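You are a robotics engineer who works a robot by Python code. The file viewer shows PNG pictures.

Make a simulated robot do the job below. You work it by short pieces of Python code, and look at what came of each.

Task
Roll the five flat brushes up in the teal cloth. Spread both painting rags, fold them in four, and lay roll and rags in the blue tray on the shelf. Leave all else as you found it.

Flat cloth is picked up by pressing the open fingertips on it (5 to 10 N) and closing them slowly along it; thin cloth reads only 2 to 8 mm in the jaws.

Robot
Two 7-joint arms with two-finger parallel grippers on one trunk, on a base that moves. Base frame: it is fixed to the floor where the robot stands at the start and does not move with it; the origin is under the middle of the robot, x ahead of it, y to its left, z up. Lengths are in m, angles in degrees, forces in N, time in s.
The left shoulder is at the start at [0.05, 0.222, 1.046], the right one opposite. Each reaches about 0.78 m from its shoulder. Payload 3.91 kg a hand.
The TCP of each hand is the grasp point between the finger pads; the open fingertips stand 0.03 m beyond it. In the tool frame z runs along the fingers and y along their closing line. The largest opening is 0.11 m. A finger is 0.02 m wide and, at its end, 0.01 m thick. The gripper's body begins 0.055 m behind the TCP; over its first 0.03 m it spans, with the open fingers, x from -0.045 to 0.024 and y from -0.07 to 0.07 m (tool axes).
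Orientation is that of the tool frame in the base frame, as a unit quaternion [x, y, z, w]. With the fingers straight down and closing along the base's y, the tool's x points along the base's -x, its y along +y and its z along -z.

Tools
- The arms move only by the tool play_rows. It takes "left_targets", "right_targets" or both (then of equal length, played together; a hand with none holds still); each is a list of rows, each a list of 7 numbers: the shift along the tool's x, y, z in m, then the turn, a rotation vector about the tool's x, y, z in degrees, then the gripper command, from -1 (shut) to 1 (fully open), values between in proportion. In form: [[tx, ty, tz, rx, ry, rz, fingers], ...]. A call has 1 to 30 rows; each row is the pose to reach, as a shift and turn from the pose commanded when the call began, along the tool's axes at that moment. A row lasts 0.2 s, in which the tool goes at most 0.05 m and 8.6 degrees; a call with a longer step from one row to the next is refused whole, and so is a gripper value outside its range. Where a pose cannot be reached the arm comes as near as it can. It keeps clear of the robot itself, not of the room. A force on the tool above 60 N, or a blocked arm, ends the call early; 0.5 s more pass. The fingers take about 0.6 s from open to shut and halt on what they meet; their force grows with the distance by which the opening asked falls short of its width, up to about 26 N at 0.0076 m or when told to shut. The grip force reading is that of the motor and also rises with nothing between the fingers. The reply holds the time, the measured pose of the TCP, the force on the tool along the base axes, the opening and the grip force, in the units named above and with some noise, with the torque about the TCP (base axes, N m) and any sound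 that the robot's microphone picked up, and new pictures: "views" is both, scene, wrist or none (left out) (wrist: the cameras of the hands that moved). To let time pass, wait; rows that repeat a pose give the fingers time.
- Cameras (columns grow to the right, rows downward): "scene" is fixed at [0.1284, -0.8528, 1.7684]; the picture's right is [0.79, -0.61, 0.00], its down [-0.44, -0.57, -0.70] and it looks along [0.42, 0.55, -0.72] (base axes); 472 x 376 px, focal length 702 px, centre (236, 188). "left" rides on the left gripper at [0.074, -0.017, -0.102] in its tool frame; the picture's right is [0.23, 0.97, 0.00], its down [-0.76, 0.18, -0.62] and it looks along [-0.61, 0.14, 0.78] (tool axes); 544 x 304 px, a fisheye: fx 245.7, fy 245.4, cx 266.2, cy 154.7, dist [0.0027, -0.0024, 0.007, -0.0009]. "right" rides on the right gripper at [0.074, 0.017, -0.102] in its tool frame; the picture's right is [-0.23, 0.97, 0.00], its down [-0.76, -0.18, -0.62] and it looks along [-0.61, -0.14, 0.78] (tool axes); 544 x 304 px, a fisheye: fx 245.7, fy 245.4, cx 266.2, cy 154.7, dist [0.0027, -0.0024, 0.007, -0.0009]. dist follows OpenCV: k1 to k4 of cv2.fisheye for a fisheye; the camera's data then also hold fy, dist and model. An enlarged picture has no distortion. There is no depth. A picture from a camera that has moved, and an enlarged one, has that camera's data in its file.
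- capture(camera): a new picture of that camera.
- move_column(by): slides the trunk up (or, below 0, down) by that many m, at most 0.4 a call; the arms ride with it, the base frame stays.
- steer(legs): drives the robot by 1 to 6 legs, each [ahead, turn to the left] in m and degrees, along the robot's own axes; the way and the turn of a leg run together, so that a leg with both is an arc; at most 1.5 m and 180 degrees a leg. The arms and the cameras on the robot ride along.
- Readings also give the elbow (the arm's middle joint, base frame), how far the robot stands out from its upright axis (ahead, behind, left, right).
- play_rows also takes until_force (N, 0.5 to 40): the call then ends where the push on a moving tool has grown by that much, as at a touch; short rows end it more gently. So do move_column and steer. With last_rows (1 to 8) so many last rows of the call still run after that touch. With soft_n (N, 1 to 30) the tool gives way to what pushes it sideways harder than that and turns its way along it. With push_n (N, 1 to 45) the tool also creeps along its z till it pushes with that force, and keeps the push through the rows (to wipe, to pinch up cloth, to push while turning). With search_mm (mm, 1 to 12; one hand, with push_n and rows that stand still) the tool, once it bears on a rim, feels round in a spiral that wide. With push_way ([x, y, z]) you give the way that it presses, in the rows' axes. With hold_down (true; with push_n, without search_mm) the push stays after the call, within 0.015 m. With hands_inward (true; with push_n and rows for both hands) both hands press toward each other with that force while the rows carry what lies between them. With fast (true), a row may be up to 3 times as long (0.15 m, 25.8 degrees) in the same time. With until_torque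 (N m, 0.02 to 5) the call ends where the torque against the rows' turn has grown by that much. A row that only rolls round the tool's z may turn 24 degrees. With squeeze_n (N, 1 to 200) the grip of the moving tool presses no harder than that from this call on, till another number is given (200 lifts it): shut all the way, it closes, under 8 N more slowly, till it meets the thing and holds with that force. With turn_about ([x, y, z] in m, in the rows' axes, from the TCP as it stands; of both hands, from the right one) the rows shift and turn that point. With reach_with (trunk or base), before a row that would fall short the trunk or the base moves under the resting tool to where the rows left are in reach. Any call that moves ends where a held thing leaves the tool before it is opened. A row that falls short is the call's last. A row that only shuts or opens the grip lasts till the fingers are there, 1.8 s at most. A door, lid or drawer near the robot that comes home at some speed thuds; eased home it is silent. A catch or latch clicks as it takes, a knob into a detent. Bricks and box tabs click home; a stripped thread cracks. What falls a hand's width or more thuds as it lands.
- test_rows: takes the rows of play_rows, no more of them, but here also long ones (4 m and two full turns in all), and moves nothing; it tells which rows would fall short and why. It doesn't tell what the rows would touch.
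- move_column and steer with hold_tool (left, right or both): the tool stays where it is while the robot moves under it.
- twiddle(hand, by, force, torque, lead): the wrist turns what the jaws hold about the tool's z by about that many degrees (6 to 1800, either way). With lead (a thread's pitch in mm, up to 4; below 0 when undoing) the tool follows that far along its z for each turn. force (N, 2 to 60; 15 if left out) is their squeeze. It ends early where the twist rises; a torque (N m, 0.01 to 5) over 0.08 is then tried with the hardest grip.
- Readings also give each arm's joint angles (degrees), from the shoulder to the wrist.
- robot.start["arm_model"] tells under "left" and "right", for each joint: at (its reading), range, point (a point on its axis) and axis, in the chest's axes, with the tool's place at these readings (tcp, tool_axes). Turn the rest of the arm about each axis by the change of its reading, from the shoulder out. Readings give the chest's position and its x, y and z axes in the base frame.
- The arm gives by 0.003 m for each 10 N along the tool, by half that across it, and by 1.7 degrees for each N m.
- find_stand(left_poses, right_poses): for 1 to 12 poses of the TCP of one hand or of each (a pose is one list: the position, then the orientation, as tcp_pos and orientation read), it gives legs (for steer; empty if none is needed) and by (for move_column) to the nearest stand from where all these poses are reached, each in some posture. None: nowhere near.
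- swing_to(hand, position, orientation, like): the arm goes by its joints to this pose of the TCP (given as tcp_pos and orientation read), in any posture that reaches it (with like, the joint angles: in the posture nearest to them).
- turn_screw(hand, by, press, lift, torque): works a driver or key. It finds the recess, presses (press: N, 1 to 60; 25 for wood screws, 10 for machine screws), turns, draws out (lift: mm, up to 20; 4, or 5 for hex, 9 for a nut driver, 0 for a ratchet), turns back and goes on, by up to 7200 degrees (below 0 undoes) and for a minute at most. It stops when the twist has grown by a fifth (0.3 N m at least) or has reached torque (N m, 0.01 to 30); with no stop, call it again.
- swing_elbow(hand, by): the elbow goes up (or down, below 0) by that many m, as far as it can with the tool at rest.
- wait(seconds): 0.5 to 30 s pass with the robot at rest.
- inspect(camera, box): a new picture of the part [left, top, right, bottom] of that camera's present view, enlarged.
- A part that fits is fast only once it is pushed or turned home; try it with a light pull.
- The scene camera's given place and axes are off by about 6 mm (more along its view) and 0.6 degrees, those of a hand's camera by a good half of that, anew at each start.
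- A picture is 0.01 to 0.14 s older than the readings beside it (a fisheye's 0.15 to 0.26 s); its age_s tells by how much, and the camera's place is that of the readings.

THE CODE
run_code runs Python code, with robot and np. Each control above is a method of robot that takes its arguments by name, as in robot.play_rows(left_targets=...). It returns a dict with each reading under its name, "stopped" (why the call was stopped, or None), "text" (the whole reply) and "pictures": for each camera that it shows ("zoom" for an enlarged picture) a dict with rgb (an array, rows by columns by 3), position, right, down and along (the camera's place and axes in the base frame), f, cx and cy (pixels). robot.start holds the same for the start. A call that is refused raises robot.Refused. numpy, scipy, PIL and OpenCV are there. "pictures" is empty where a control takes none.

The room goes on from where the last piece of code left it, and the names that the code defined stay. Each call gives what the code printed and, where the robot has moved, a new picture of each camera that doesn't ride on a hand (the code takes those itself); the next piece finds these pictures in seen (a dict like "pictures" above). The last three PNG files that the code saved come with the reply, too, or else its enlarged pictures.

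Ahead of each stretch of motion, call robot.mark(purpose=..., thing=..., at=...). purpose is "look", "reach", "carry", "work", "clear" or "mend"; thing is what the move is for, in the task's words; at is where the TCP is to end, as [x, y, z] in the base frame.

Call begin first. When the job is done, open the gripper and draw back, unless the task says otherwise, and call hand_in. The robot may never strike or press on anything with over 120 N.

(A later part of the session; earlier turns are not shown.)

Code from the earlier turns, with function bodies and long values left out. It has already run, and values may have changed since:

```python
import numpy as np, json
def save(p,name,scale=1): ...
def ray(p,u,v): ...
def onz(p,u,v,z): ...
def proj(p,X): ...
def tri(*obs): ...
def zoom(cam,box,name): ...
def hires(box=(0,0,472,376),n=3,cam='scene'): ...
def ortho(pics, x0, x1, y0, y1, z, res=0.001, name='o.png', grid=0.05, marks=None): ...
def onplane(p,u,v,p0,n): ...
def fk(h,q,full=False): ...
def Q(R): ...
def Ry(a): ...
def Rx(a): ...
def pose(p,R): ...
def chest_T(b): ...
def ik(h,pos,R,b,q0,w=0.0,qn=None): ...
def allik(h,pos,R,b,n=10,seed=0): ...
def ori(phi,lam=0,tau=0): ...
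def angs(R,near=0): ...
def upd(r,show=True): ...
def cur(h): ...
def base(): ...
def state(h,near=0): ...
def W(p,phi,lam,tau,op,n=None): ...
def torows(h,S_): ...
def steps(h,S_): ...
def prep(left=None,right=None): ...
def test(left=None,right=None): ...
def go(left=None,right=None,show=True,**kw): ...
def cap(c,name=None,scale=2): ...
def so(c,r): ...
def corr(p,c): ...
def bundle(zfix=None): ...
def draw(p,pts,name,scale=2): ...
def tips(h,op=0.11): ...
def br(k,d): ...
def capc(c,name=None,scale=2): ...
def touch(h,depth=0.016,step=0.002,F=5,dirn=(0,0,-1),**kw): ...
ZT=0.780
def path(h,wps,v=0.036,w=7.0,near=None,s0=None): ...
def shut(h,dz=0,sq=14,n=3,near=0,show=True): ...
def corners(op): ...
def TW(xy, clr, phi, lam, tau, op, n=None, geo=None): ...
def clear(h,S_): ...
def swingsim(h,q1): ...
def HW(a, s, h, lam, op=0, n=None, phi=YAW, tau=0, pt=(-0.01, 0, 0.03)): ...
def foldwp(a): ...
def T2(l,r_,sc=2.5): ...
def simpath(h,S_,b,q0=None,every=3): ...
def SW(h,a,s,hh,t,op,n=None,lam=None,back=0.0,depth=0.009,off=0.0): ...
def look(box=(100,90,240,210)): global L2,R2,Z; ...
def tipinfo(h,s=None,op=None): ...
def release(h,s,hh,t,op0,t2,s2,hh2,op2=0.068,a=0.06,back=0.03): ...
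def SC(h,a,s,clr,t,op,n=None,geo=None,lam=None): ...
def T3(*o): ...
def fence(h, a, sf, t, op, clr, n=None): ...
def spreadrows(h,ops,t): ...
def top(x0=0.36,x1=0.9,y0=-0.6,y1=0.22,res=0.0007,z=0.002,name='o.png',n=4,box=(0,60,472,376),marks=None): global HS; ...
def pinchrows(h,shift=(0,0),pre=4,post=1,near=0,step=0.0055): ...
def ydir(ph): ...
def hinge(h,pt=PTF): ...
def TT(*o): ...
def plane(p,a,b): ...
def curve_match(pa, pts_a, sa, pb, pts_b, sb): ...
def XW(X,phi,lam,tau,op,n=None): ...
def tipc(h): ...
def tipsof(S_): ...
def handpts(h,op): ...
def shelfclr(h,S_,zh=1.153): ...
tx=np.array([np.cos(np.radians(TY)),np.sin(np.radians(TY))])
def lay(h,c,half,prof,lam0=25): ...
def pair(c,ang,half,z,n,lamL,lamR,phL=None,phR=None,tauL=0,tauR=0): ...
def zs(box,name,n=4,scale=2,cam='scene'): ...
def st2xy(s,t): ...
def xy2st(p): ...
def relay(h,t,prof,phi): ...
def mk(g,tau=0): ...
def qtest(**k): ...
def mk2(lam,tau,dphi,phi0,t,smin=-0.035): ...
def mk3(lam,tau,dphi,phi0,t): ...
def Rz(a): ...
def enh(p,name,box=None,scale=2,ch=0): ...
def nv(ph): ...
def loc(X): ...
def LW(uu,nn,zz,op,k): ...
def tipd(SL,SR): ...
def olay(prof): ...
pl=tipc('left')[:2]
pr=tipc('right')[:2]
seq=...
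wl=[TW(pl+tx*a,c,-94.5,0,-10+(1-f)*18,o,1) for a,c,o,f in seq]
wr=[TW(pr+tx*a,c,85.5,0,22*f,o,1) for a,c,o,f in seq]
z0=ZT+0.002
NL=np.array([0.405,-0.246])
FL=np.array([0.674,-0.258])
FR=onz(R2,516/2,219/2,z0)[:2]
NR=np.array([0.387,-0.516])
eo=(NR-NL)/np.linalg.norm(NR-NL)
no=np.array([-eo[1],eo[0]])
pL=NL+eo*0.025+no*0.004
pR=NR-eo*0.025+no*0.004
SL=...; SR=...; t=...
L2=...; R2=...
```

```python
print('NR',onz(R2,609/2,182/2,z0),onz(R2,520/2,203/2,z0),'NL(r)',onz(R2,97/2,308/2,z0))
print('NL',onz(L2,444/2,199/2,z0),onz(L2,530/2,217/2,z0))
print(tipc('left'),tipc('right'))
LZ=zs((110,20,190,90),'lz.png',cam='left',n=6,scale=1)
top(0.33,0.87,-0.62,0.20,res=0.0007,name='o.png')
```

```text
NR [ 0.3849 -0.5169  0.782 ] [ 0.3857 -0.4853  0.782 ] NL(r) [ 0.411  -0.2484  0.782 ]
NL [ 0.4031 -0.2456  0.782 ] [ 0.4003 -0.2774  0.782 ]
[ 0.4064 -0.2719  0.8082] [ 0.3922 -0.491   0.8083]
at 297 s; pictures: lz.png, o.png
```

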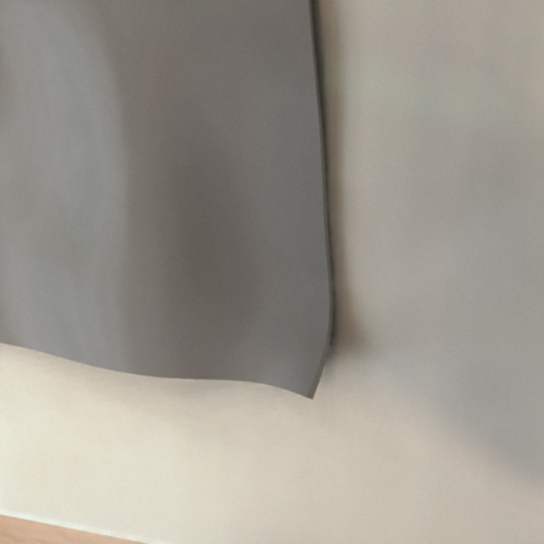

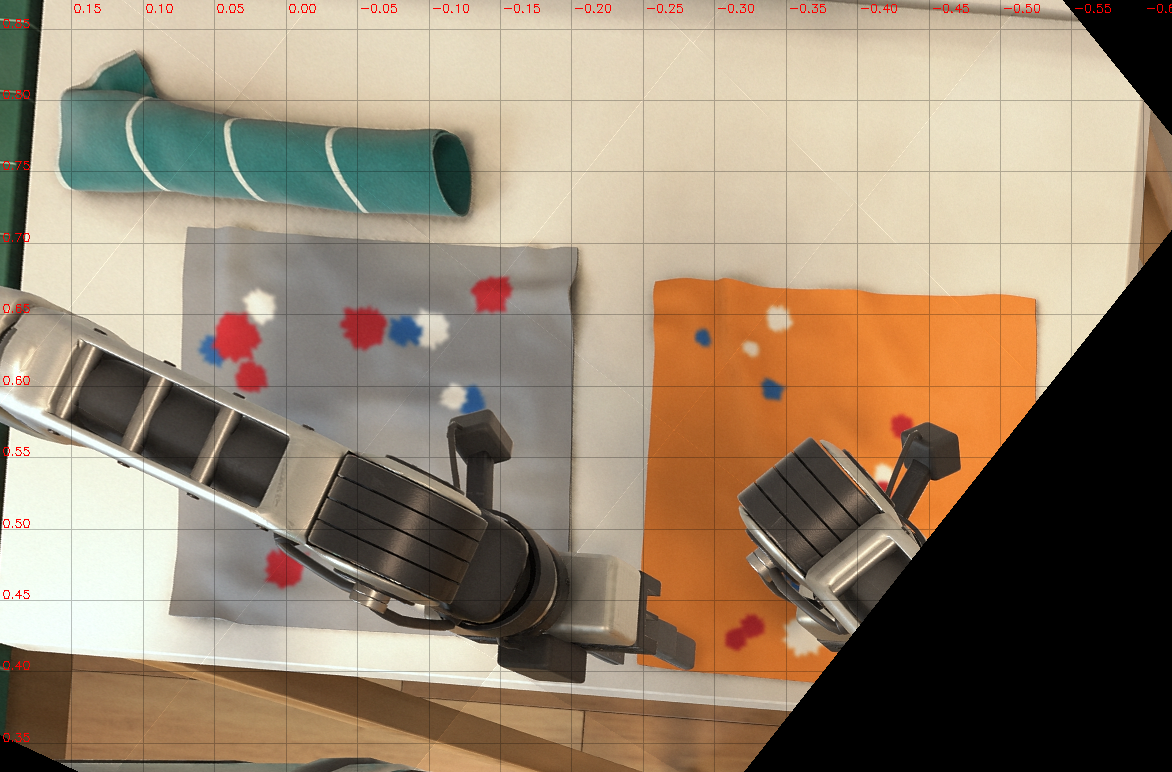

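```python
pL=np.array([0.407,-0.2715]); pR=np.array([0.3915,-0.4912])
SL=path('left',[TW(pL,0.0045,-3.8,0,0,0.036,2)]); SR=path('right',[TW(pR,0.0045,-3.8,-6,0,0.036,2)])
r=go(left=SL,right=SR,show=False)
PL=pinchrows('left',shift=eo*0.018,step=0.0035); PR=pinchrows('right',shift=-eo*0.018,step=0.0035)
print(np.round(PL[:,[0,1,2,6]],4))
r=go(left=PL[:-2],right=PR[:-2],push_n=8)
RZ=zs((210,50,320,150),'rz.png',cam='right',scale=1); LZ=zs((210,50,320,150),'lz.png',cam='left',scale=1)
```

```text
[[ 0.407  -0.2715  0.815   0.036 ]
 [ 0.407  -0.2715  0.815   0.036 ]
 [ 0.407  -0.2715  0.815   0.036 ]
 [ 0.407  -0.2715  0.815   0.036 ]
 [ 0.4069 -0.2735  0.815   0.0322]
 [ 0.4067 -0.2756  0.815   0.0285]
 [ 0.4066 -0.2776  0.815   0.0247]
 [ 0.4065 -0.2797  0.815   0.021 ]
 [ 0.4063 -0.2817  0.815   0.0172]
 [ 0.4062 -0.2837  0.815   0.0135]
 [ 0.4058 -0.2895  0.815   0.    ]
 [ 0.4058 -0.2895  0.815   0.    ]]
left [ 0.4064 -0.2831  0.8115] [-3.8  0.2 -0.2] open 0.0122 gf 0.9 F [-1.5, 2.2, 8.7] q [85, -12, -95, 101, -96, 86, 110] el [0.505, -0.012, 1.02]
right [ 0.395  -0.4799  0.8121] [-3.9 -5.8 -0.1] open 0.0128 gf 0.3 F [-0.3, -2.4, 8.4] q [78, 96, -91, 142, -95, 85, 49] el [0.203, -0.672, 1.048]
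t 300.3 stopped None chest [0.1681, -0.151, 1.0458] {}
["left joints allow a turn about the tool's z of: [280.0, -60.0]", "right joints allow a turn about the tool's z of: [120.0, -220.0]"]
at 300 s; pictures: scene, rz.png, lz.png
```

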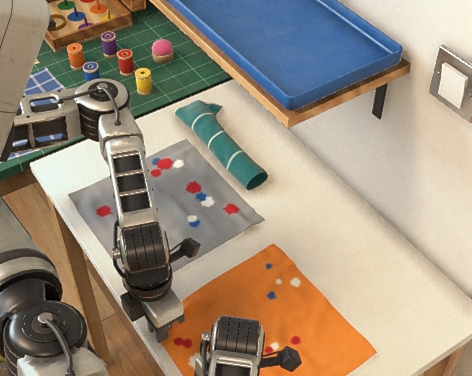

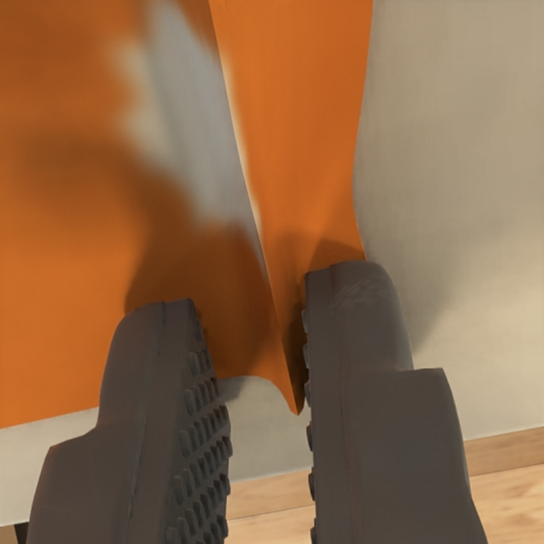

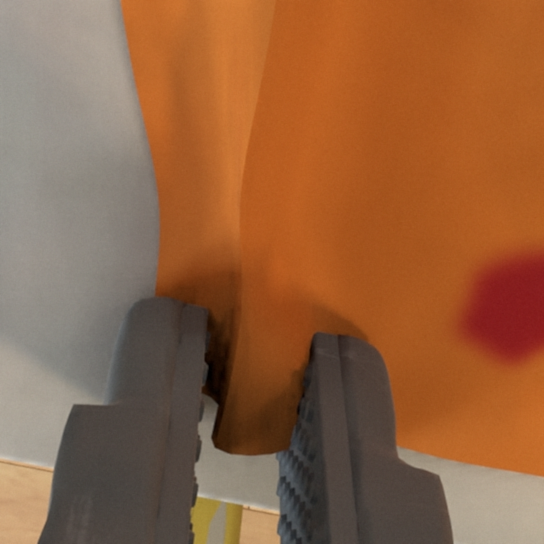

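```python
r=go(left=PL[-2:],right=PR[-2:],push_n=8,squeeze_n=14)
FL=np.array([0.674,-0.258]); FR=np.array([0.660,-0.5235])
sL=tipc('left')[:2]; sR=tipc('right')[:2]; print(sL,sR,np.linalg.norm(sL-sR))
ef=(FR-FL)/np.linalg.norm(FR-FL); nf=np.array([-ef[1],ef[0]]); mid=(FL+FR)/2; half=np.linalg.norm(sL-sR)/2
gL=mid-ef*half-nf*0.020; gR=mid+ef*half-nf*0.020; print(gL,gR)
prof=[(0.04,0.025,0.0,2),(0.22,0.075,0.1,3),(0.5,0.095,0.4,4),(0.78,0.06,0.8,4),(0.95,0.025,1,3),(1.0,0.013,1,2)]
wl=[TW(sL+(gL-sL)*f,hh,-3.5,-15*g,-14*g,0,k) for f,hh,g,k in prof]
wr=[TW(sR+(gR-sR)*f,hh,-3.5,-6-9*g,0,0,k) for f,hh,g,k in prof]
SL=path('left',wl); SR=path('right',wr)
t=qtest(left=SL,right=SR); print(t); sc=shelfclr('left',SL)
ok=r['left_opening']>0.001 and r['right_opening']>0.001 and r['left_opening']<0.008 and r['right_opening']<0.008
if ok and 'every row' in t and sc>0.012:
    robot.mark(purpose='work',thing='orange painting rag, first fold',at=[float(v) for v in SR[-1][:3]])
    r=go(left=SL,right=SR)
    R2=capc('right','r.png',2); L2=capc('left','l.png',2); Z=zs((190,210,390,370),'z.png')
```

```text
left [ 0.4056 -0.2895  0.8116] [-4.2 -0.2  0.2] open 0.0086 gf 14.1 F [-0.9, 0.6, 5.8] q [85, -13, -95, 99, -95, 87, 109] el [0.503, -0.019, 1.02]
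right [ 0.3965 -0.473   0.8122] [-3.7 -5.8 -0.1] open 0.0023 gf 26.0 F [-1.7, -2.5, 3.4] q [78, 95, -91, 142, -95, 85, 51] el [0.211, -0.672, 1.047]
t 301.0 stopped None chest [0.1684, -0.1511, 1.0457] {}
["left joints allow a turn about the tool's z of: [280.0, -60.0]", "right joints allow a turn about the tool's z of: [120.0, -220.0]"]
[ 0.4055 -0.2894] [ 0.3934 -0.4728] 0.18386101870679322
[ 0.6519 -0.2979] [ 0.6422 -0.4815]
left hand would fall short: row 18 (row 18: joint 2 at its end (1 is at the shoulder); short by 0.006 m and 0.0 degrees; no clear posture reaches the last pose from here; it does with the base 0.1 m ahead and 0.0 to the left; it does with the tool turned by [-1.0, -15.0, 4.0] degrees about the base axes; with reach_with the robot looks for a place from which the rows are in reach)
left hand-shelf 0.003
at 301 s; pictures: scene
```

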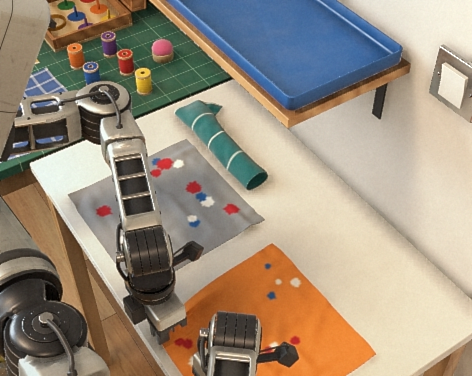

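```python
RZ=zs((210,50,320,150),'rz.png',cam='right',scale=1); LZ=zs((210,50,320,150),'lz.png',cam='left',scale=1)
for lamL,tauL in [(-10,-14),(-8,-14),(-5,-12),(0,-8)]:
    prof=[(0.04,0.025,0.0,2),(0.22,0.07,0.0,3),(0.48,0.085,0.1,4),(0.76,0.048,0.5,4),(0.94,0.022,0.9,3),(1.0,0.013,1,2)]
    wl=[TW(sL+(gL-sL)*f,hh,-3.5,lamL*g,tauL*min(1,g*1.5),0,k) for f,hh,g,k in prof]
    wr=[TW(sR+(gR-sR)*f,hh,-3.5,-6-9*g,0,0,k) for f,hh,g,k in prof]
    SL=path('left',wl); SR=path('right',wr)
    t=qtest(left=SL,right=SR); print(lamL,t[:200]); sc=shelfclr('left',SL)
    if 'every row' in t and sc>0.012: break
```

```text
-10 every row is in reach
left hand-shelf 0.026
at 301 s; pictures: scene, rz.png, lz.png
```

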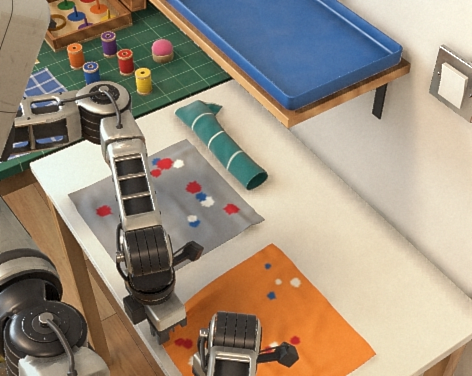

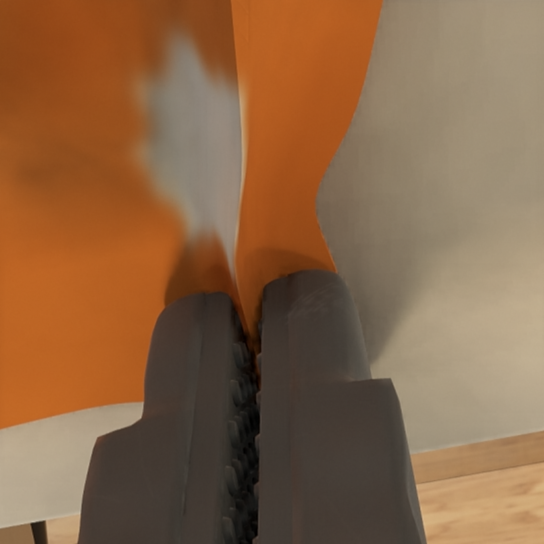

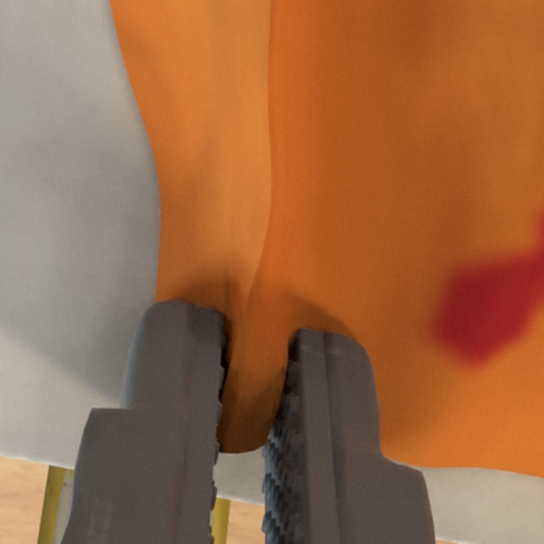

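```python
robot.mark(purpose='work',thing='orange painting rag, first fold',at=[float(v) for v in SR[-1][:3]])
r=go(left=SL,right=SR)
R2=capc('right','r.png',2); L2=capc('left','l.png',2); Z=zs((190,210,390,370),'z.png')
```

```text
left [ 0.6573 -0.2903  0.8217] [ -3.4 -10.3 -14.1] open 0.0086 gf 15.1 F [-1.3, -0.3, -0.1] q [82, -17, -83, 34, -85, 86, 45] el [0.495, -0.037, 1.012]
right [ 0.6493 -0.4818  0.821 ] [ -3.5 -15.2   0.1] open 0.0025 gf 13.6 F [-2.0, -0.5, -0.2] q [83, 48, -86, 73, -87, 101, 28] el [0.428, -0.584, 1.02]
t 305.3 stopped None chest [0.1687, -0.1513, 1.046] {}
["left joints allow a turn about the tool's z of: [210.0, -120.0]", "right joints allow a turn about the tool's z of: [140.0, -200.0]"]
at 306 s; pictures: scene, r.png, l.png, z.png
```

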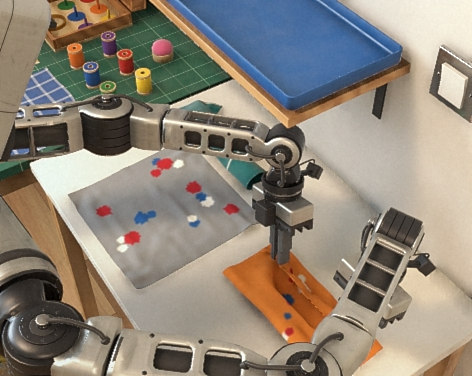

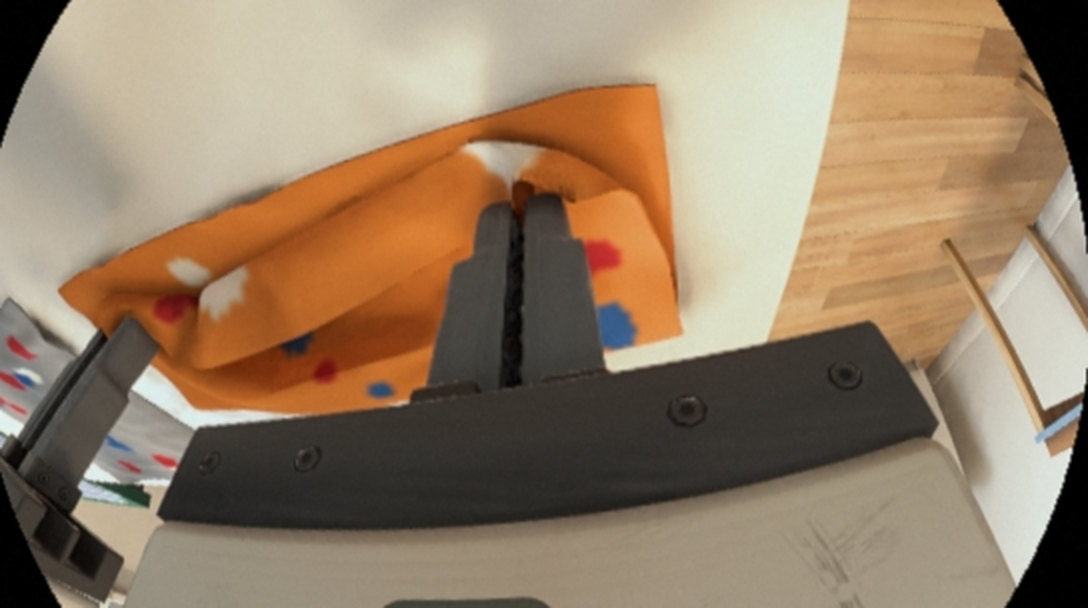

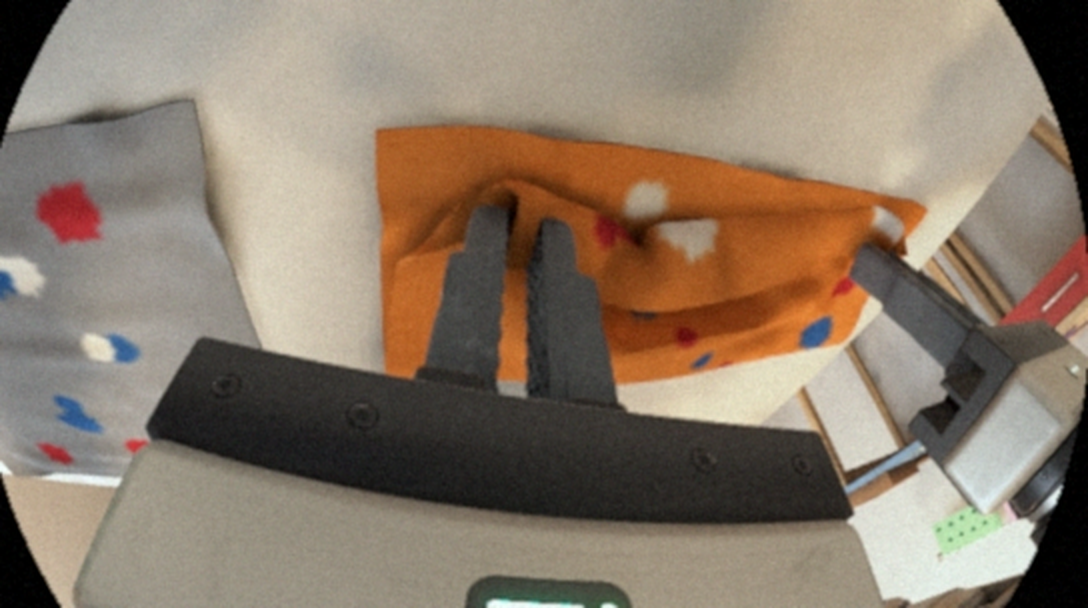

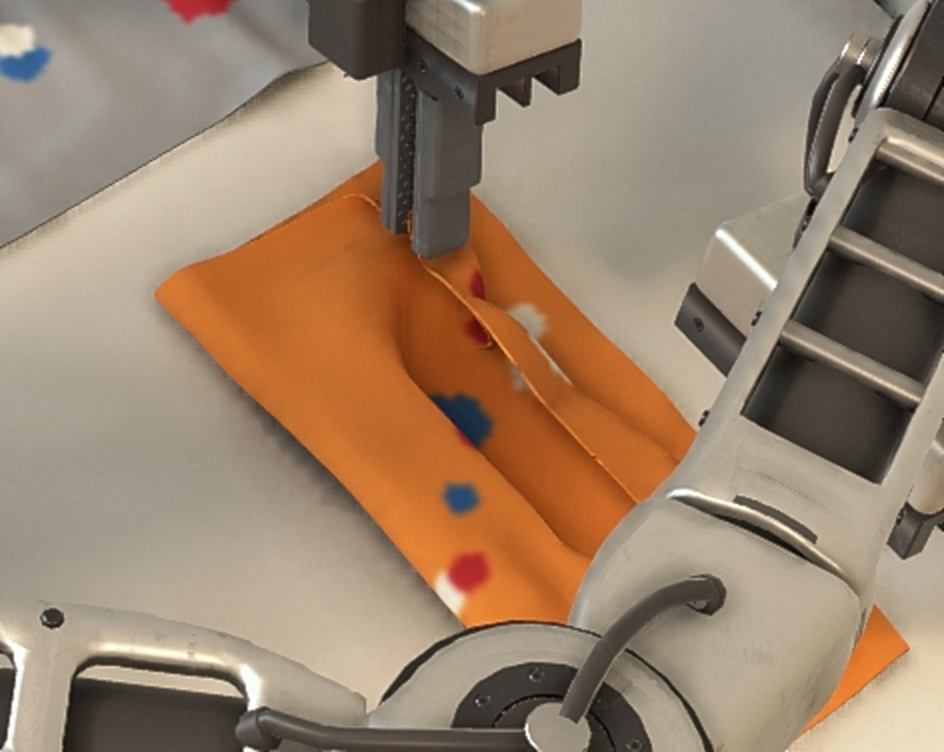

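```python
for zz in (0.005,0.012,0.02):
    print(zz,[np.round(onz(Z,u_/2,v_/2,ZT+zz)[:2],4) for u_,v_ in [(157,293),(240,385),(330,470),(467,627)]])
print(TT((Z,461,497,2),(R2,381,389,2)),TT((Z,461,497,2),(L2,703,359,2)))
print('hem',TT((Z,598,460,2),(L2,700,309,2)))
curve_match(Z,[(425,265),(470,305),(520,370),(560,420),(600,462),(638,503)],2,R2,[(160,350),(200,369),(240,358),(300,332),(360,300),(420,268),(470,248)],2)
print(onz(R2,681/2,335/2,ZT+0.008),onz(R2,655/2,85/2,z0),onz(L2,376/2,130/2,z0))
```

```text
0.005 [array([ 0.5608, -0.2535]), array([ 0.5593, -0.3047]), array([ 0.5617, -0.3528]), array([ 0.558 , -0.4304])]
0.012 [array([ 0.5577, -0.2577]), array([ 0.5563, -0.3086]), array([ 0.5586, -0.3564]), array([ 0.555 , -0.4334])]
0.02 [array([ 0.5542, -0.2626]), array([ 0.5528, -0.313 ]), array([ 0.5551, -0.3604]), array([ 0.5515, -0.4368])]
(array([ 0.5829, -0.3973,  0.8016]), [0.0004, 0.0004]) (array([ 0.5826, -0.398 ,  0.8022]), [0.0001, 0.0001])
hem (array([ 0.6225, -0.399 ,  0.7937]), [0.0176, 0.0176])
(425, 265) (array([ 0.6387, -0.3134,  0.8002]), [0.0, 0.0]) [166. 353.]
(470, 305) (array([ 0.6346, -0.3424,  0.81  ]), [0.0001, 0.0001]) [205. 368.]
(520, 370) (array([ 0.632 , -0.3726,  0.8055]), [0.0001, 0.0001]) [262. 348.]
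(560, 420) (array([ 0.6314, -0.3947,  0.8006]), [0.0, 0.0]) [309. 327.]
(600, 462) (array([ 0.6327, -0.4143,  0.7964]), [0.0001, 0.0001]) [352. 304.]
(638, 503) (array([ 0.6338, -0.4331,  0.7919]), [0.0, 0.0]) [399. 279.]
[ 0.5559 -0.5238  0.788 ] [ 0.6727 -0.5248  0.782 ] [ 0.6836 -0.2551  0.782 ]
at 306 s; pictures: none, as the robot has not moved
```

```python
pl=tipc('left')[:2]; pr=tipc('right')[:2]
seq=[(0.002,0.020,0.0,0.0),(0.004,0.026,0.022,0.0),(0.004,0.030,0.036,0.1),(-0.004,0.036,0.036,0.35),(-0.03,0.044,0.036,0.7),(-0.065,0.052,0.036,1.0)]
wl=[TW(pl+nf*a-ef*o/2,c,-3.5,-10*(1-g),-14*(1-g*0.5),o,1) for a,c,o,g in seq]
wr=[TW(pr+nf*a+ef*o/2,c,-3.5,-15*(1-g),0,o,1) for a,c,o,g in seq]
SL=path('left',wl); SR=path('right',wr)
t=qtest(left=SL,right=SR); print(t); sc=shelfclr('left',SL)
if 'every row' in t and sc>0.012:
    robot.mark(purpose='clear',thing='orange painting rag, first fold let go',at=[float(v) for v in SR[-1][:3]])
    r=go(left=SL,right=SR)
    R2=capc('right','r.png',2); L2=capc('left','l.png',2); Z=zs((190,210,390,370),'z.png')
```

```text
every row is in reach
left hand-shelf 0.017
left [ 0.5883 -0.2716  0.8645] [-3.2  0.4 -7.2] open 0.0356 gf 0.1 F [0.5, -0.9, -3.0] q [89, -4, -87, 76, -91, 86, 76] el [0.515, 0.031, 1.04]
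right [ 0.5765 -0.4956  0.8618] [-3.6  0.1 -0.3] open 0.0355 gf 0.0 F [-0.7, -0.6, -1.4] q [84, 71, -82, 108, -91, 93, 40] el [0.332, -0.649, 1.037]
t 307.2 stopped None chest [0.169, -0.1514, 1.0459] {}
["left joints allow a turn about the tool's z of: [240.0, -90.0]", "right joints allow a turn about the tool's z of: [130.0, -210.0]"]
at 307 s; pictures: scene, r.png, l.png, z.png
```

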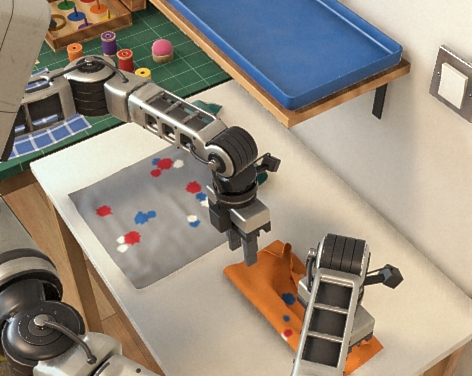

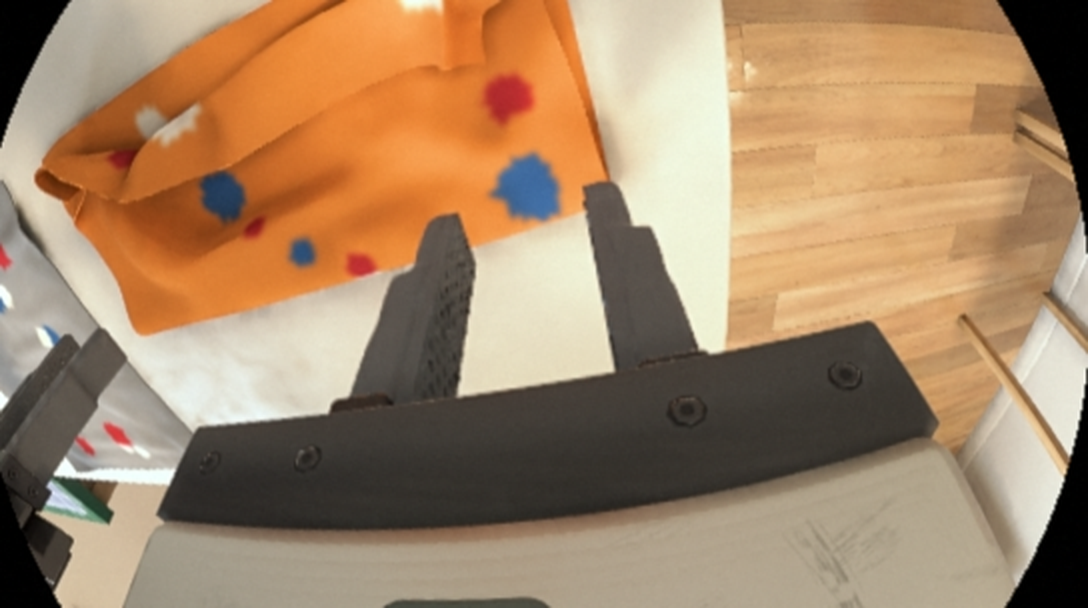

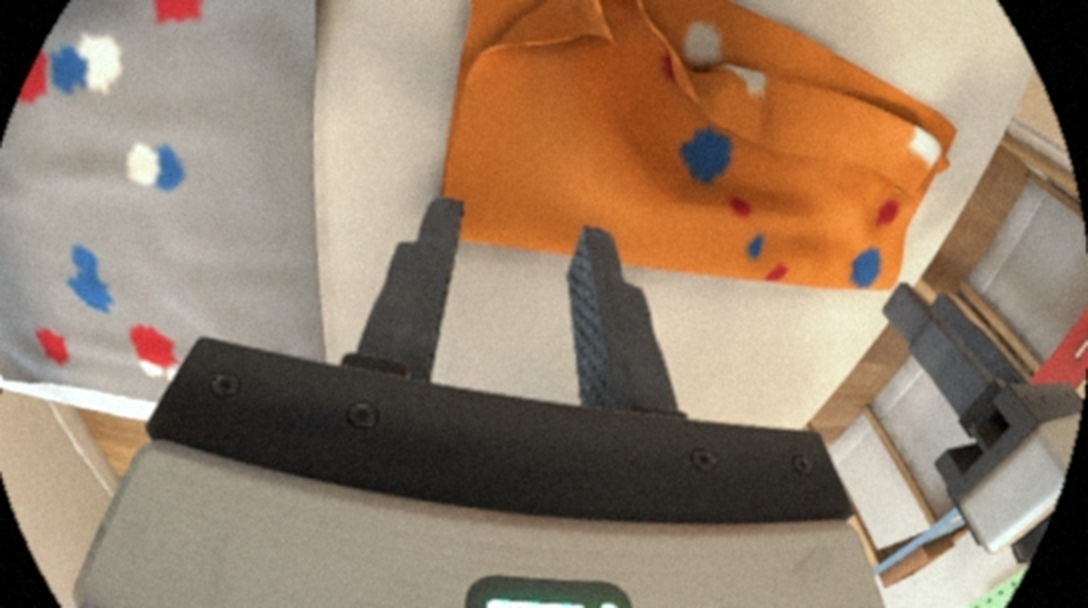

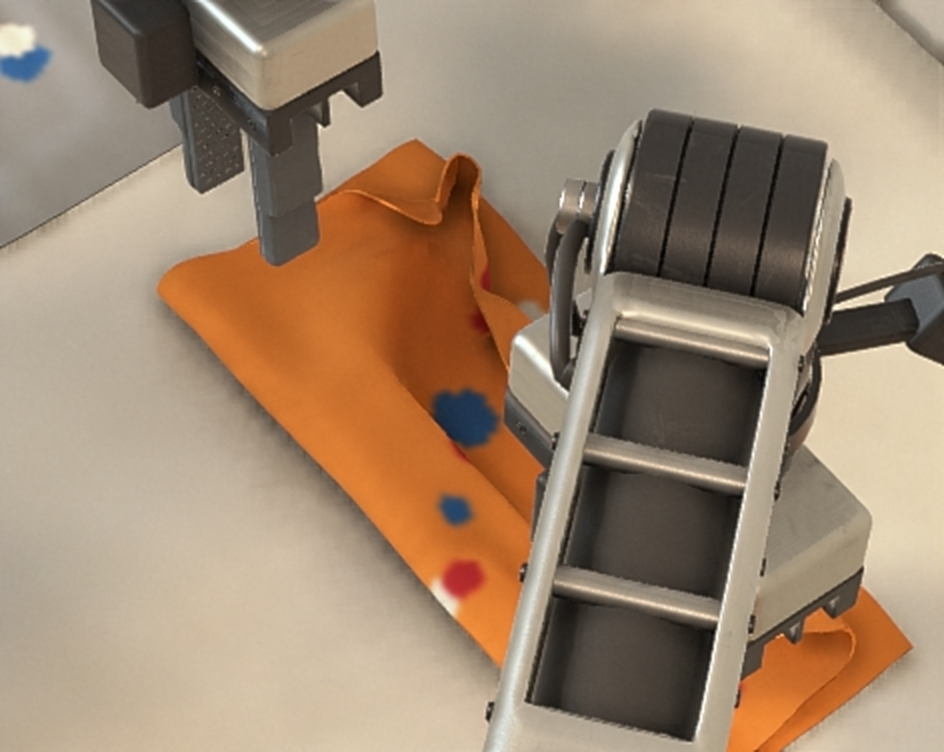

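```python
RZ=zs((10,0,310,170),'rz.png',cam='right'); LZ=zs((215,0,485,150),'lz.png',cam='left'); Z=zs((240,225,330,300),'z.png')
```

```text
at 307 s; pictures: rz.png, lz.png, z.png
```

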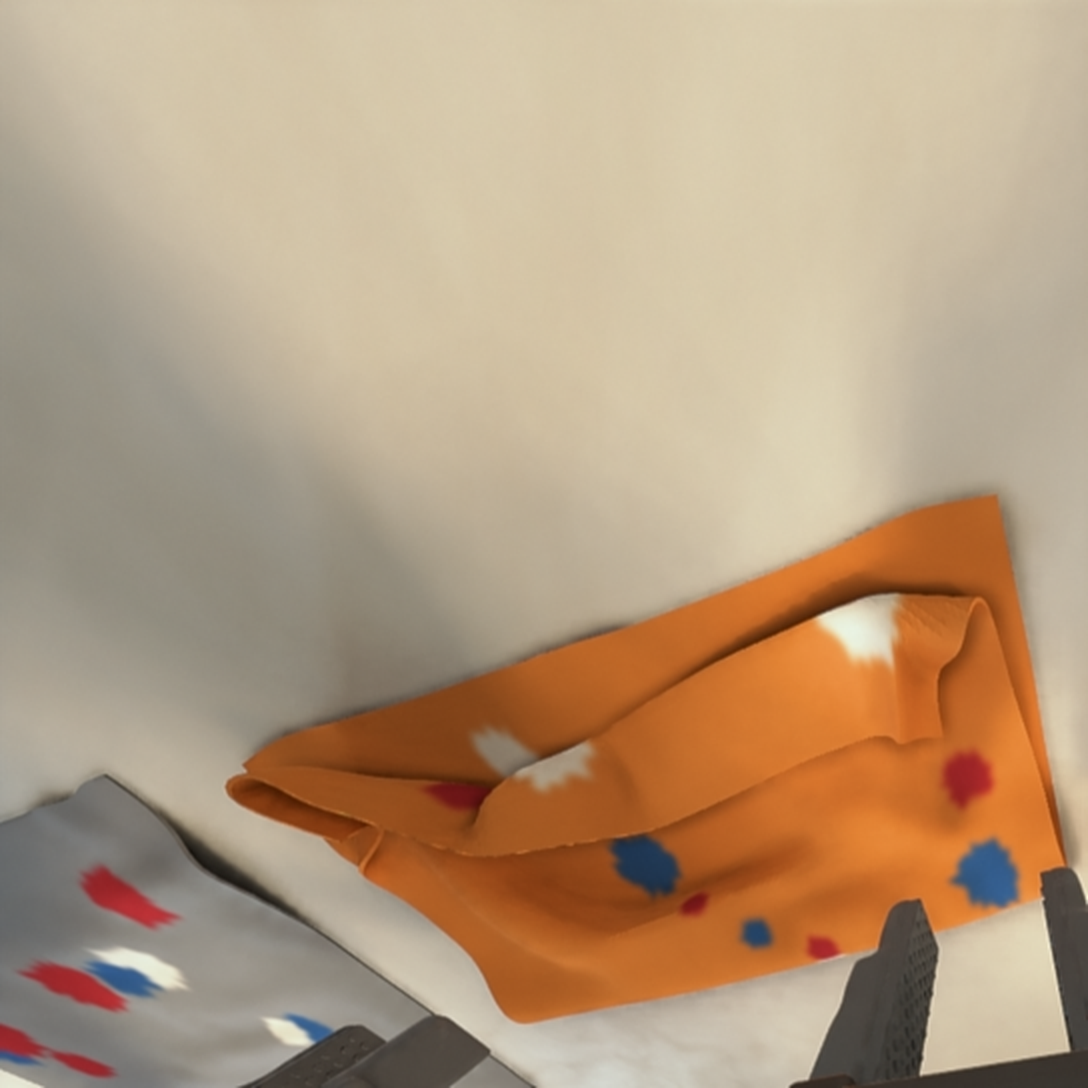

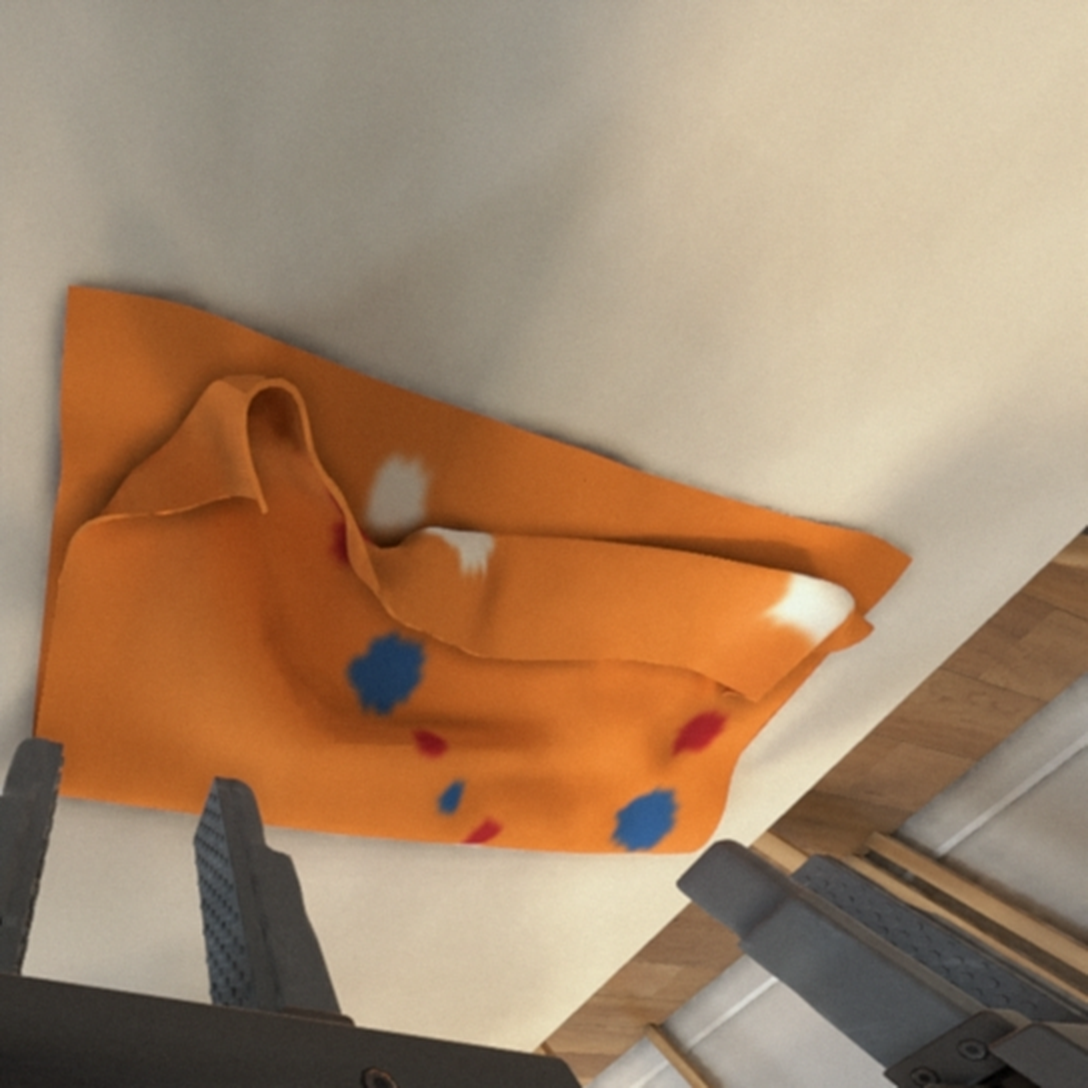

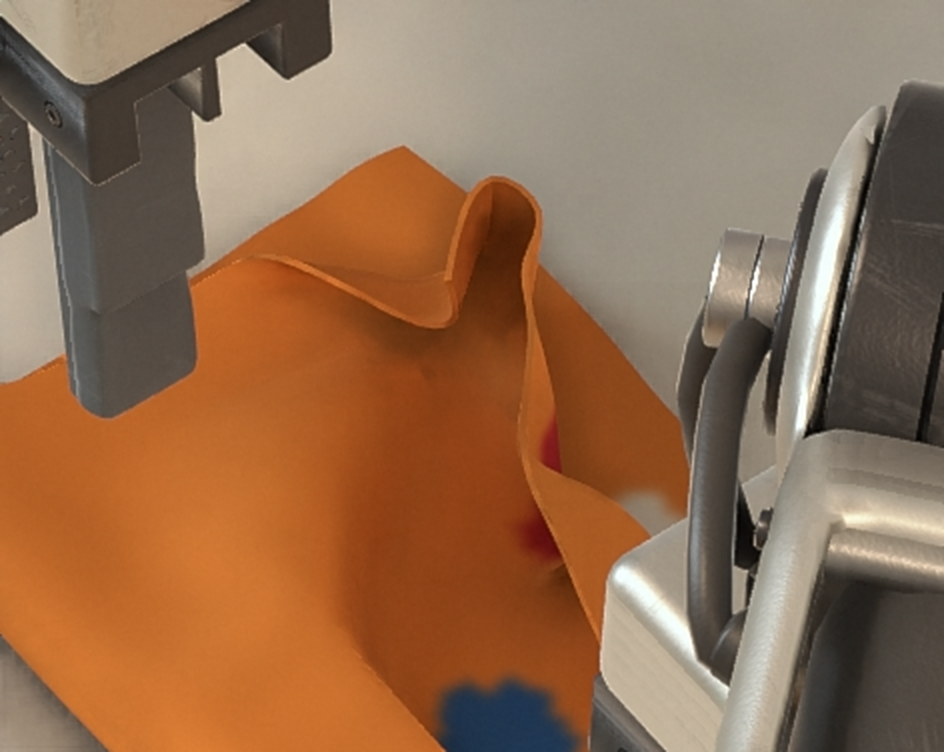

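```python
print('Lcorner',TT((Z,447,275,2),(LZ,264,511,2)),TT((Z,447,275,2),(LZ,264,511,2),(RZ,377,829,2)))
print('Lloop',TT((Z,497,180,2),(LZ,272,381,2),(RZ,232,783,2)))
print('kink',TT((Z,525,455,2),(LZ,380,597,2),(RZ,470,852,2)))
print('mid',TT((LZ,478,656,2),(RZ,640,834,2)))
print('Rc',TT((LZ,753,701,2),(RZ,942,737,2)),TT((LZ,735,697,2),(RZ,900,743,2)),TT((LZ,753,701,2),(RZ,900,743,2)))
print('Rloop',TT((LZ,872,627,2),(RZ,977,599,2)))
print('white',TT((LZ,812,605,2),(RZ,865,625,2)),TT((LZ,462,548,2),(RZ,552,767,2)))
print('red',TT((LZ,700,732,2),(RZ,968,778,2)),'blue',TT((LZ,386,673,2),(RZ,645,865,2)),'blueR',TT((LZ,645,820,2),(RZ,987,873,2)))
curve_match(RZ,[(560,848),(640,834),(700,812),(760,785),(820,755),(870,738)],2,LZ,[(380,597),(420,630),(478,656),(540,660),(620,660),(690,668),(725,690)],2)
curve_match(Z,[(250,257),(300,268),(370,303),(440,326)],2,LZ,[(62,570),(80,525),(130,515),(190,510),(245,496),(264,511)],2)
print(onz(RZ,996/2,494/2,z0),onz(LZ,69/2,286/2,z0))
```

```text
Lcorner (array([ 0.6519, -0.2997,  0.8143]), [0.0027, 0.0027]) (array([ 0.6523, -0.3008,  0.8069]), [0.0057, 0.0034, 0.0045])
Lloop (array([ 0.6726, -0.2925,  0.8157]), [0.0014, 0.0013, 0.0012])
kink (array([ 0.6379, -0.3356,  0.8117]), [0.0031, 0.0025, 0.0008])
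mid (array([ 0.623 , -0.3799,  0.7959]), [0.0009, 0.0009])
Rc (array([ 0.6207, -0.4929,  0.7921]), [0.0005, 0.0005]) (array([ 0.6227, -0.4799,  0.7955]), [0.0012, 0.0012]) (array([ 0.6235, -0.481 ,  0.8005]), [0.0011, 0.0011])
Rloop (array([ 0.6491, -0.514 ,  0.7927]), [0.0011, 0.0011])
white (array([ 0.6524, -0.4824,  0.7949]), [0.0015, 0.0015]) (array([ 0.649 , -0.3637,  0.7901]), [0.0014, 0.0014])
red (array([ 0.6042, -0.4958,  0.7815]), [0.0005, 0.0005]) blue (array([ 0.6104, -0.3614,  0.7825]), [0.001, 0.001]) blueR (array([ 0.5698, -0.4925,  0.7886]), [0.0011, 0.0011])
(560, 848) (array([ 0.6285, -0.353 ,  0.8   ]), [0.0, 0.0]) [414. 625.]
(640, 834) (array([ 0.6227, -0.3721,  0.7862]), [0.0, 0.0]) [440. 639.]
(700, 812) (array([ 0.6194, -0.3792,  0.7568]), [0.0, 0.0]) [412. 623.]
(760, 785) (array([ 0.6169, -0.3892,  0.7167]), [0.0, 0.0]) [386. 602.]
(820, 755) (array([ 0.628 , -0.4538,  0.7951]), [0.0001, 0.0001]) [686. 667.]
(870, 738) (array([ 0.6262, -0.4685,  0.7843]), [0.0006, 0.0006]) [690. 668.]
(250, 257) (array([ 0.6399, -0.2659,  0.7957]), [0.0, 0.0]) [107. 520.]
(300, 268) (array([ 0.6433, -0.2753,  0.7993]), [0.0, 0.0]) [149. 513.]
(370, 303) (array([ 0.6475, -0.2893,  0.8002]), [0.0, 0.0]) [211. 505.]
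(440, 326) (array([ 0.6502, -0.3019,  0.8039]), [0.0017, 0.0017]) [262. 510.]
[ 0.6693 -0.5253  0.782 ] [ 0.6799 -0.2533  0.782 ]
at 307 s; pictures: none, as the robot has not moved
```

```python
def az(a): return np.array([np.cos(np.radians(a)),np.sin(np.radians(a))])
aL,aR=32,-22
qL=np.array([0.608,-0.325]); qR=np.array([0.595,-0.477])
SL=path('left',[TW(qL-[0.008,-0.008],0.035,-45,15,-2,0.014,6),TW(qL,0.006,aL-90,20,0,0.012,4)])
SR=path('right',[TW(qR-[0.008,0.005],0.035,50,15,0,0.014,7),TW(qR,0.006,aR+90,20,0,0.012,3)])
ops=[0.012,0.012,0.012,0.022,0.033,0.044,0.055,0.066,0.077,0.088,0.095]
IL=np.array([np.r_[SL[-1][:2]+az(aL)*(o-0.012)/2,SL[-1][2:6],o] for o in ops]); IR=np.array([np.r_[SR[-1][:2]+az(aR)*(o-0.012)/2,SR[-1][2:6],o] for o in ops])
t=qtest(left=np.vstack([SL,IL]),right=np.vstack([SR,IR])); print(t); sc=shelfclr('left',np.vstack([SL,IL]))
if 'every row' in t and sc>0.012:
    robot.mark(purpose='mend',thing='orange painting rag, turned-back hem ironed forward',at=[float(v) for v in IR[-1][:3]])
    r=go(left=SL,right=SR)
    R2=capc('right','r.png',2); L2=capc('left','l.png',2)
```

```text
every row is in reach
left hand-shelf 0.044
left [ 0.6013 -0.317   0.8173] [-58.2  19.7  -0.3] open 0.0106 gf 0.2 F [-0.4, 0.2, -1.2] q [85, -6, -93, 76, -103, 68, 26] el [0.512, 0.02, 1.018]
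right [ 0.5908 -0.4871  0.8175] [68.2 20.5  0.3] open 0.0135 gf 0.2 F [-0.9, -2.6, -2.2] q [76, 77, -84, 104, -80, 69, -45] el [0.302, -0.659, 1.028]
t 309.8 stopped None chest [0.1687, -0.1515, 1.0465] {}
["left joints allow a turn about the tool's z of: [200.0, -150.0]", "right joints allow a turn about the tool's z of: [210.0, -120.0]"]
at 310 s; pictures: scene, r.png, l.png
```

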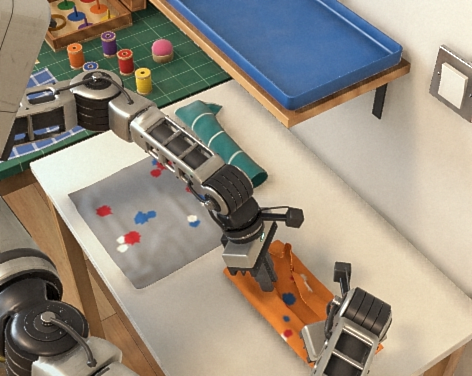

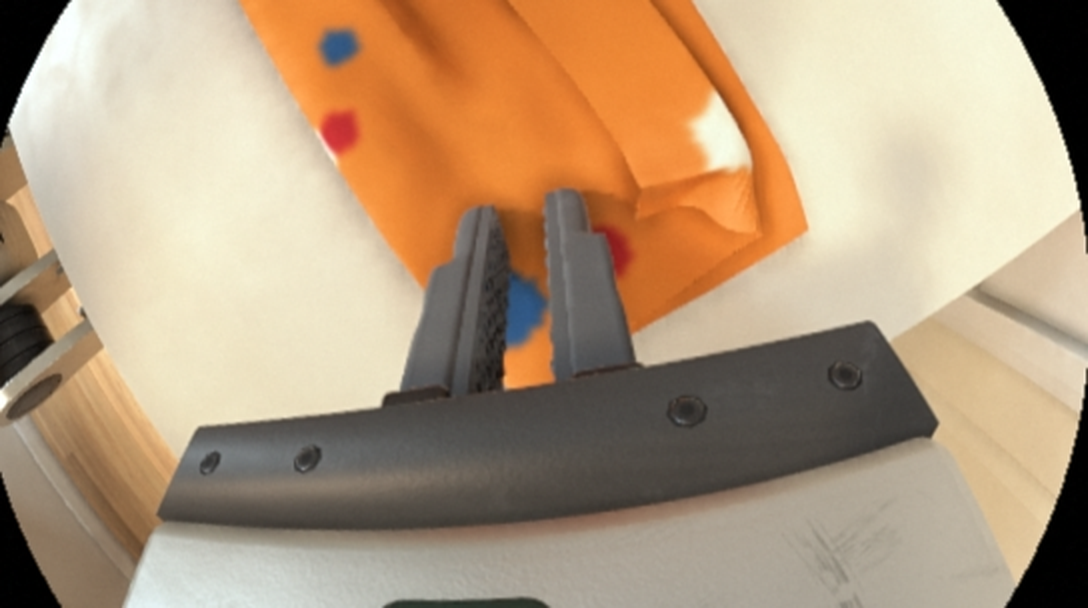

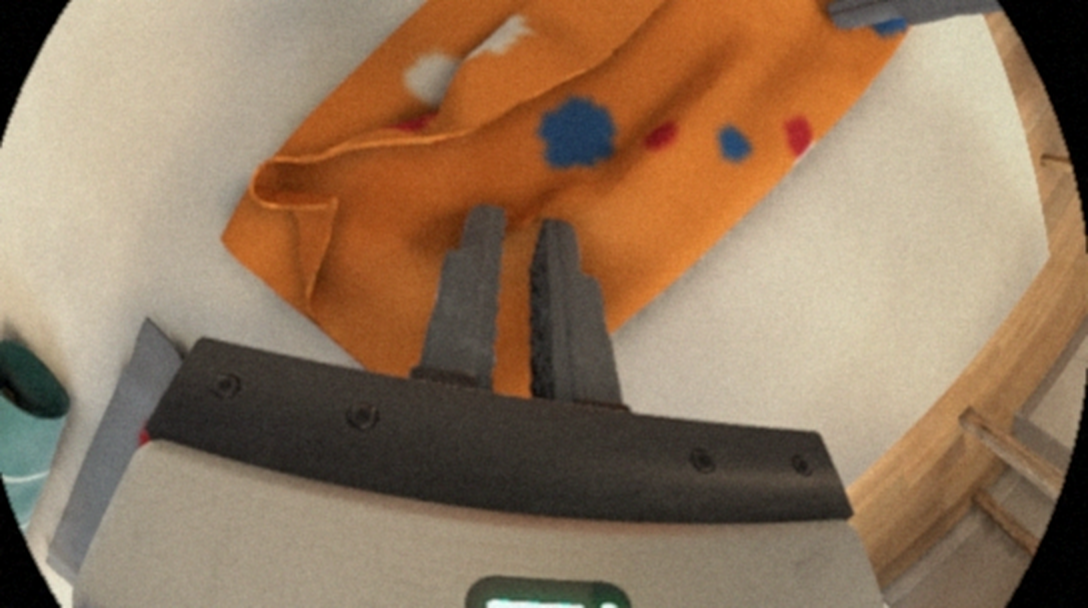

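```python
sl=state('left',-58); sr=state('right',68)
ops=[0.012,0.012,0.012,0.012,0.022,0.033,0.044,0.055,0.066,0.077,0.088,0.096]
IL=np.array([np.r_[sl[:2]+az(aL)*(o-0.012)/2,sl[2:6],o] for o in ops]); IR=np.array([np.r_[sr[:2]+az(aR)*(o-0.012)/2,sr[2:6],o] for o in ops])
r=go(left=IL,right=IR,push_n=4)
R2=capc('right','r.png',2); L2=capc('left','l.png',2); Z=zs((190,210,390,370),'z.png')
```

```text
left [ 0.6375 -0.2987  0.8135] [-58.6  20.   -0. ] open 0.0952 gf 0.1 F [-2.1, -5.3, 3.4] q [84, -4, -93, 71, -101, 67, 18] el [0.513, 0.029, 1.014]
right [ 0.6303 -0.4988  0.8132] [68.5 20.7 -0.1] open 0.0958 gf 0.1 F [-2.7, 1.5, 3.3] q [76, 70, -83, 92, -79, 70, -50] el [0.3321, -0.648, 1.02]
t 312.7 stopped None chest [0.168, -0.1511, 1.0466] {}
["left joints allow a turn about the tool's z of: [190.0, -170.0]", "right joints allow a turn about the tool's z of: [220.0, -120.0]"]
at 313 s; pictures: scene, r.png, l.png, z.png
```

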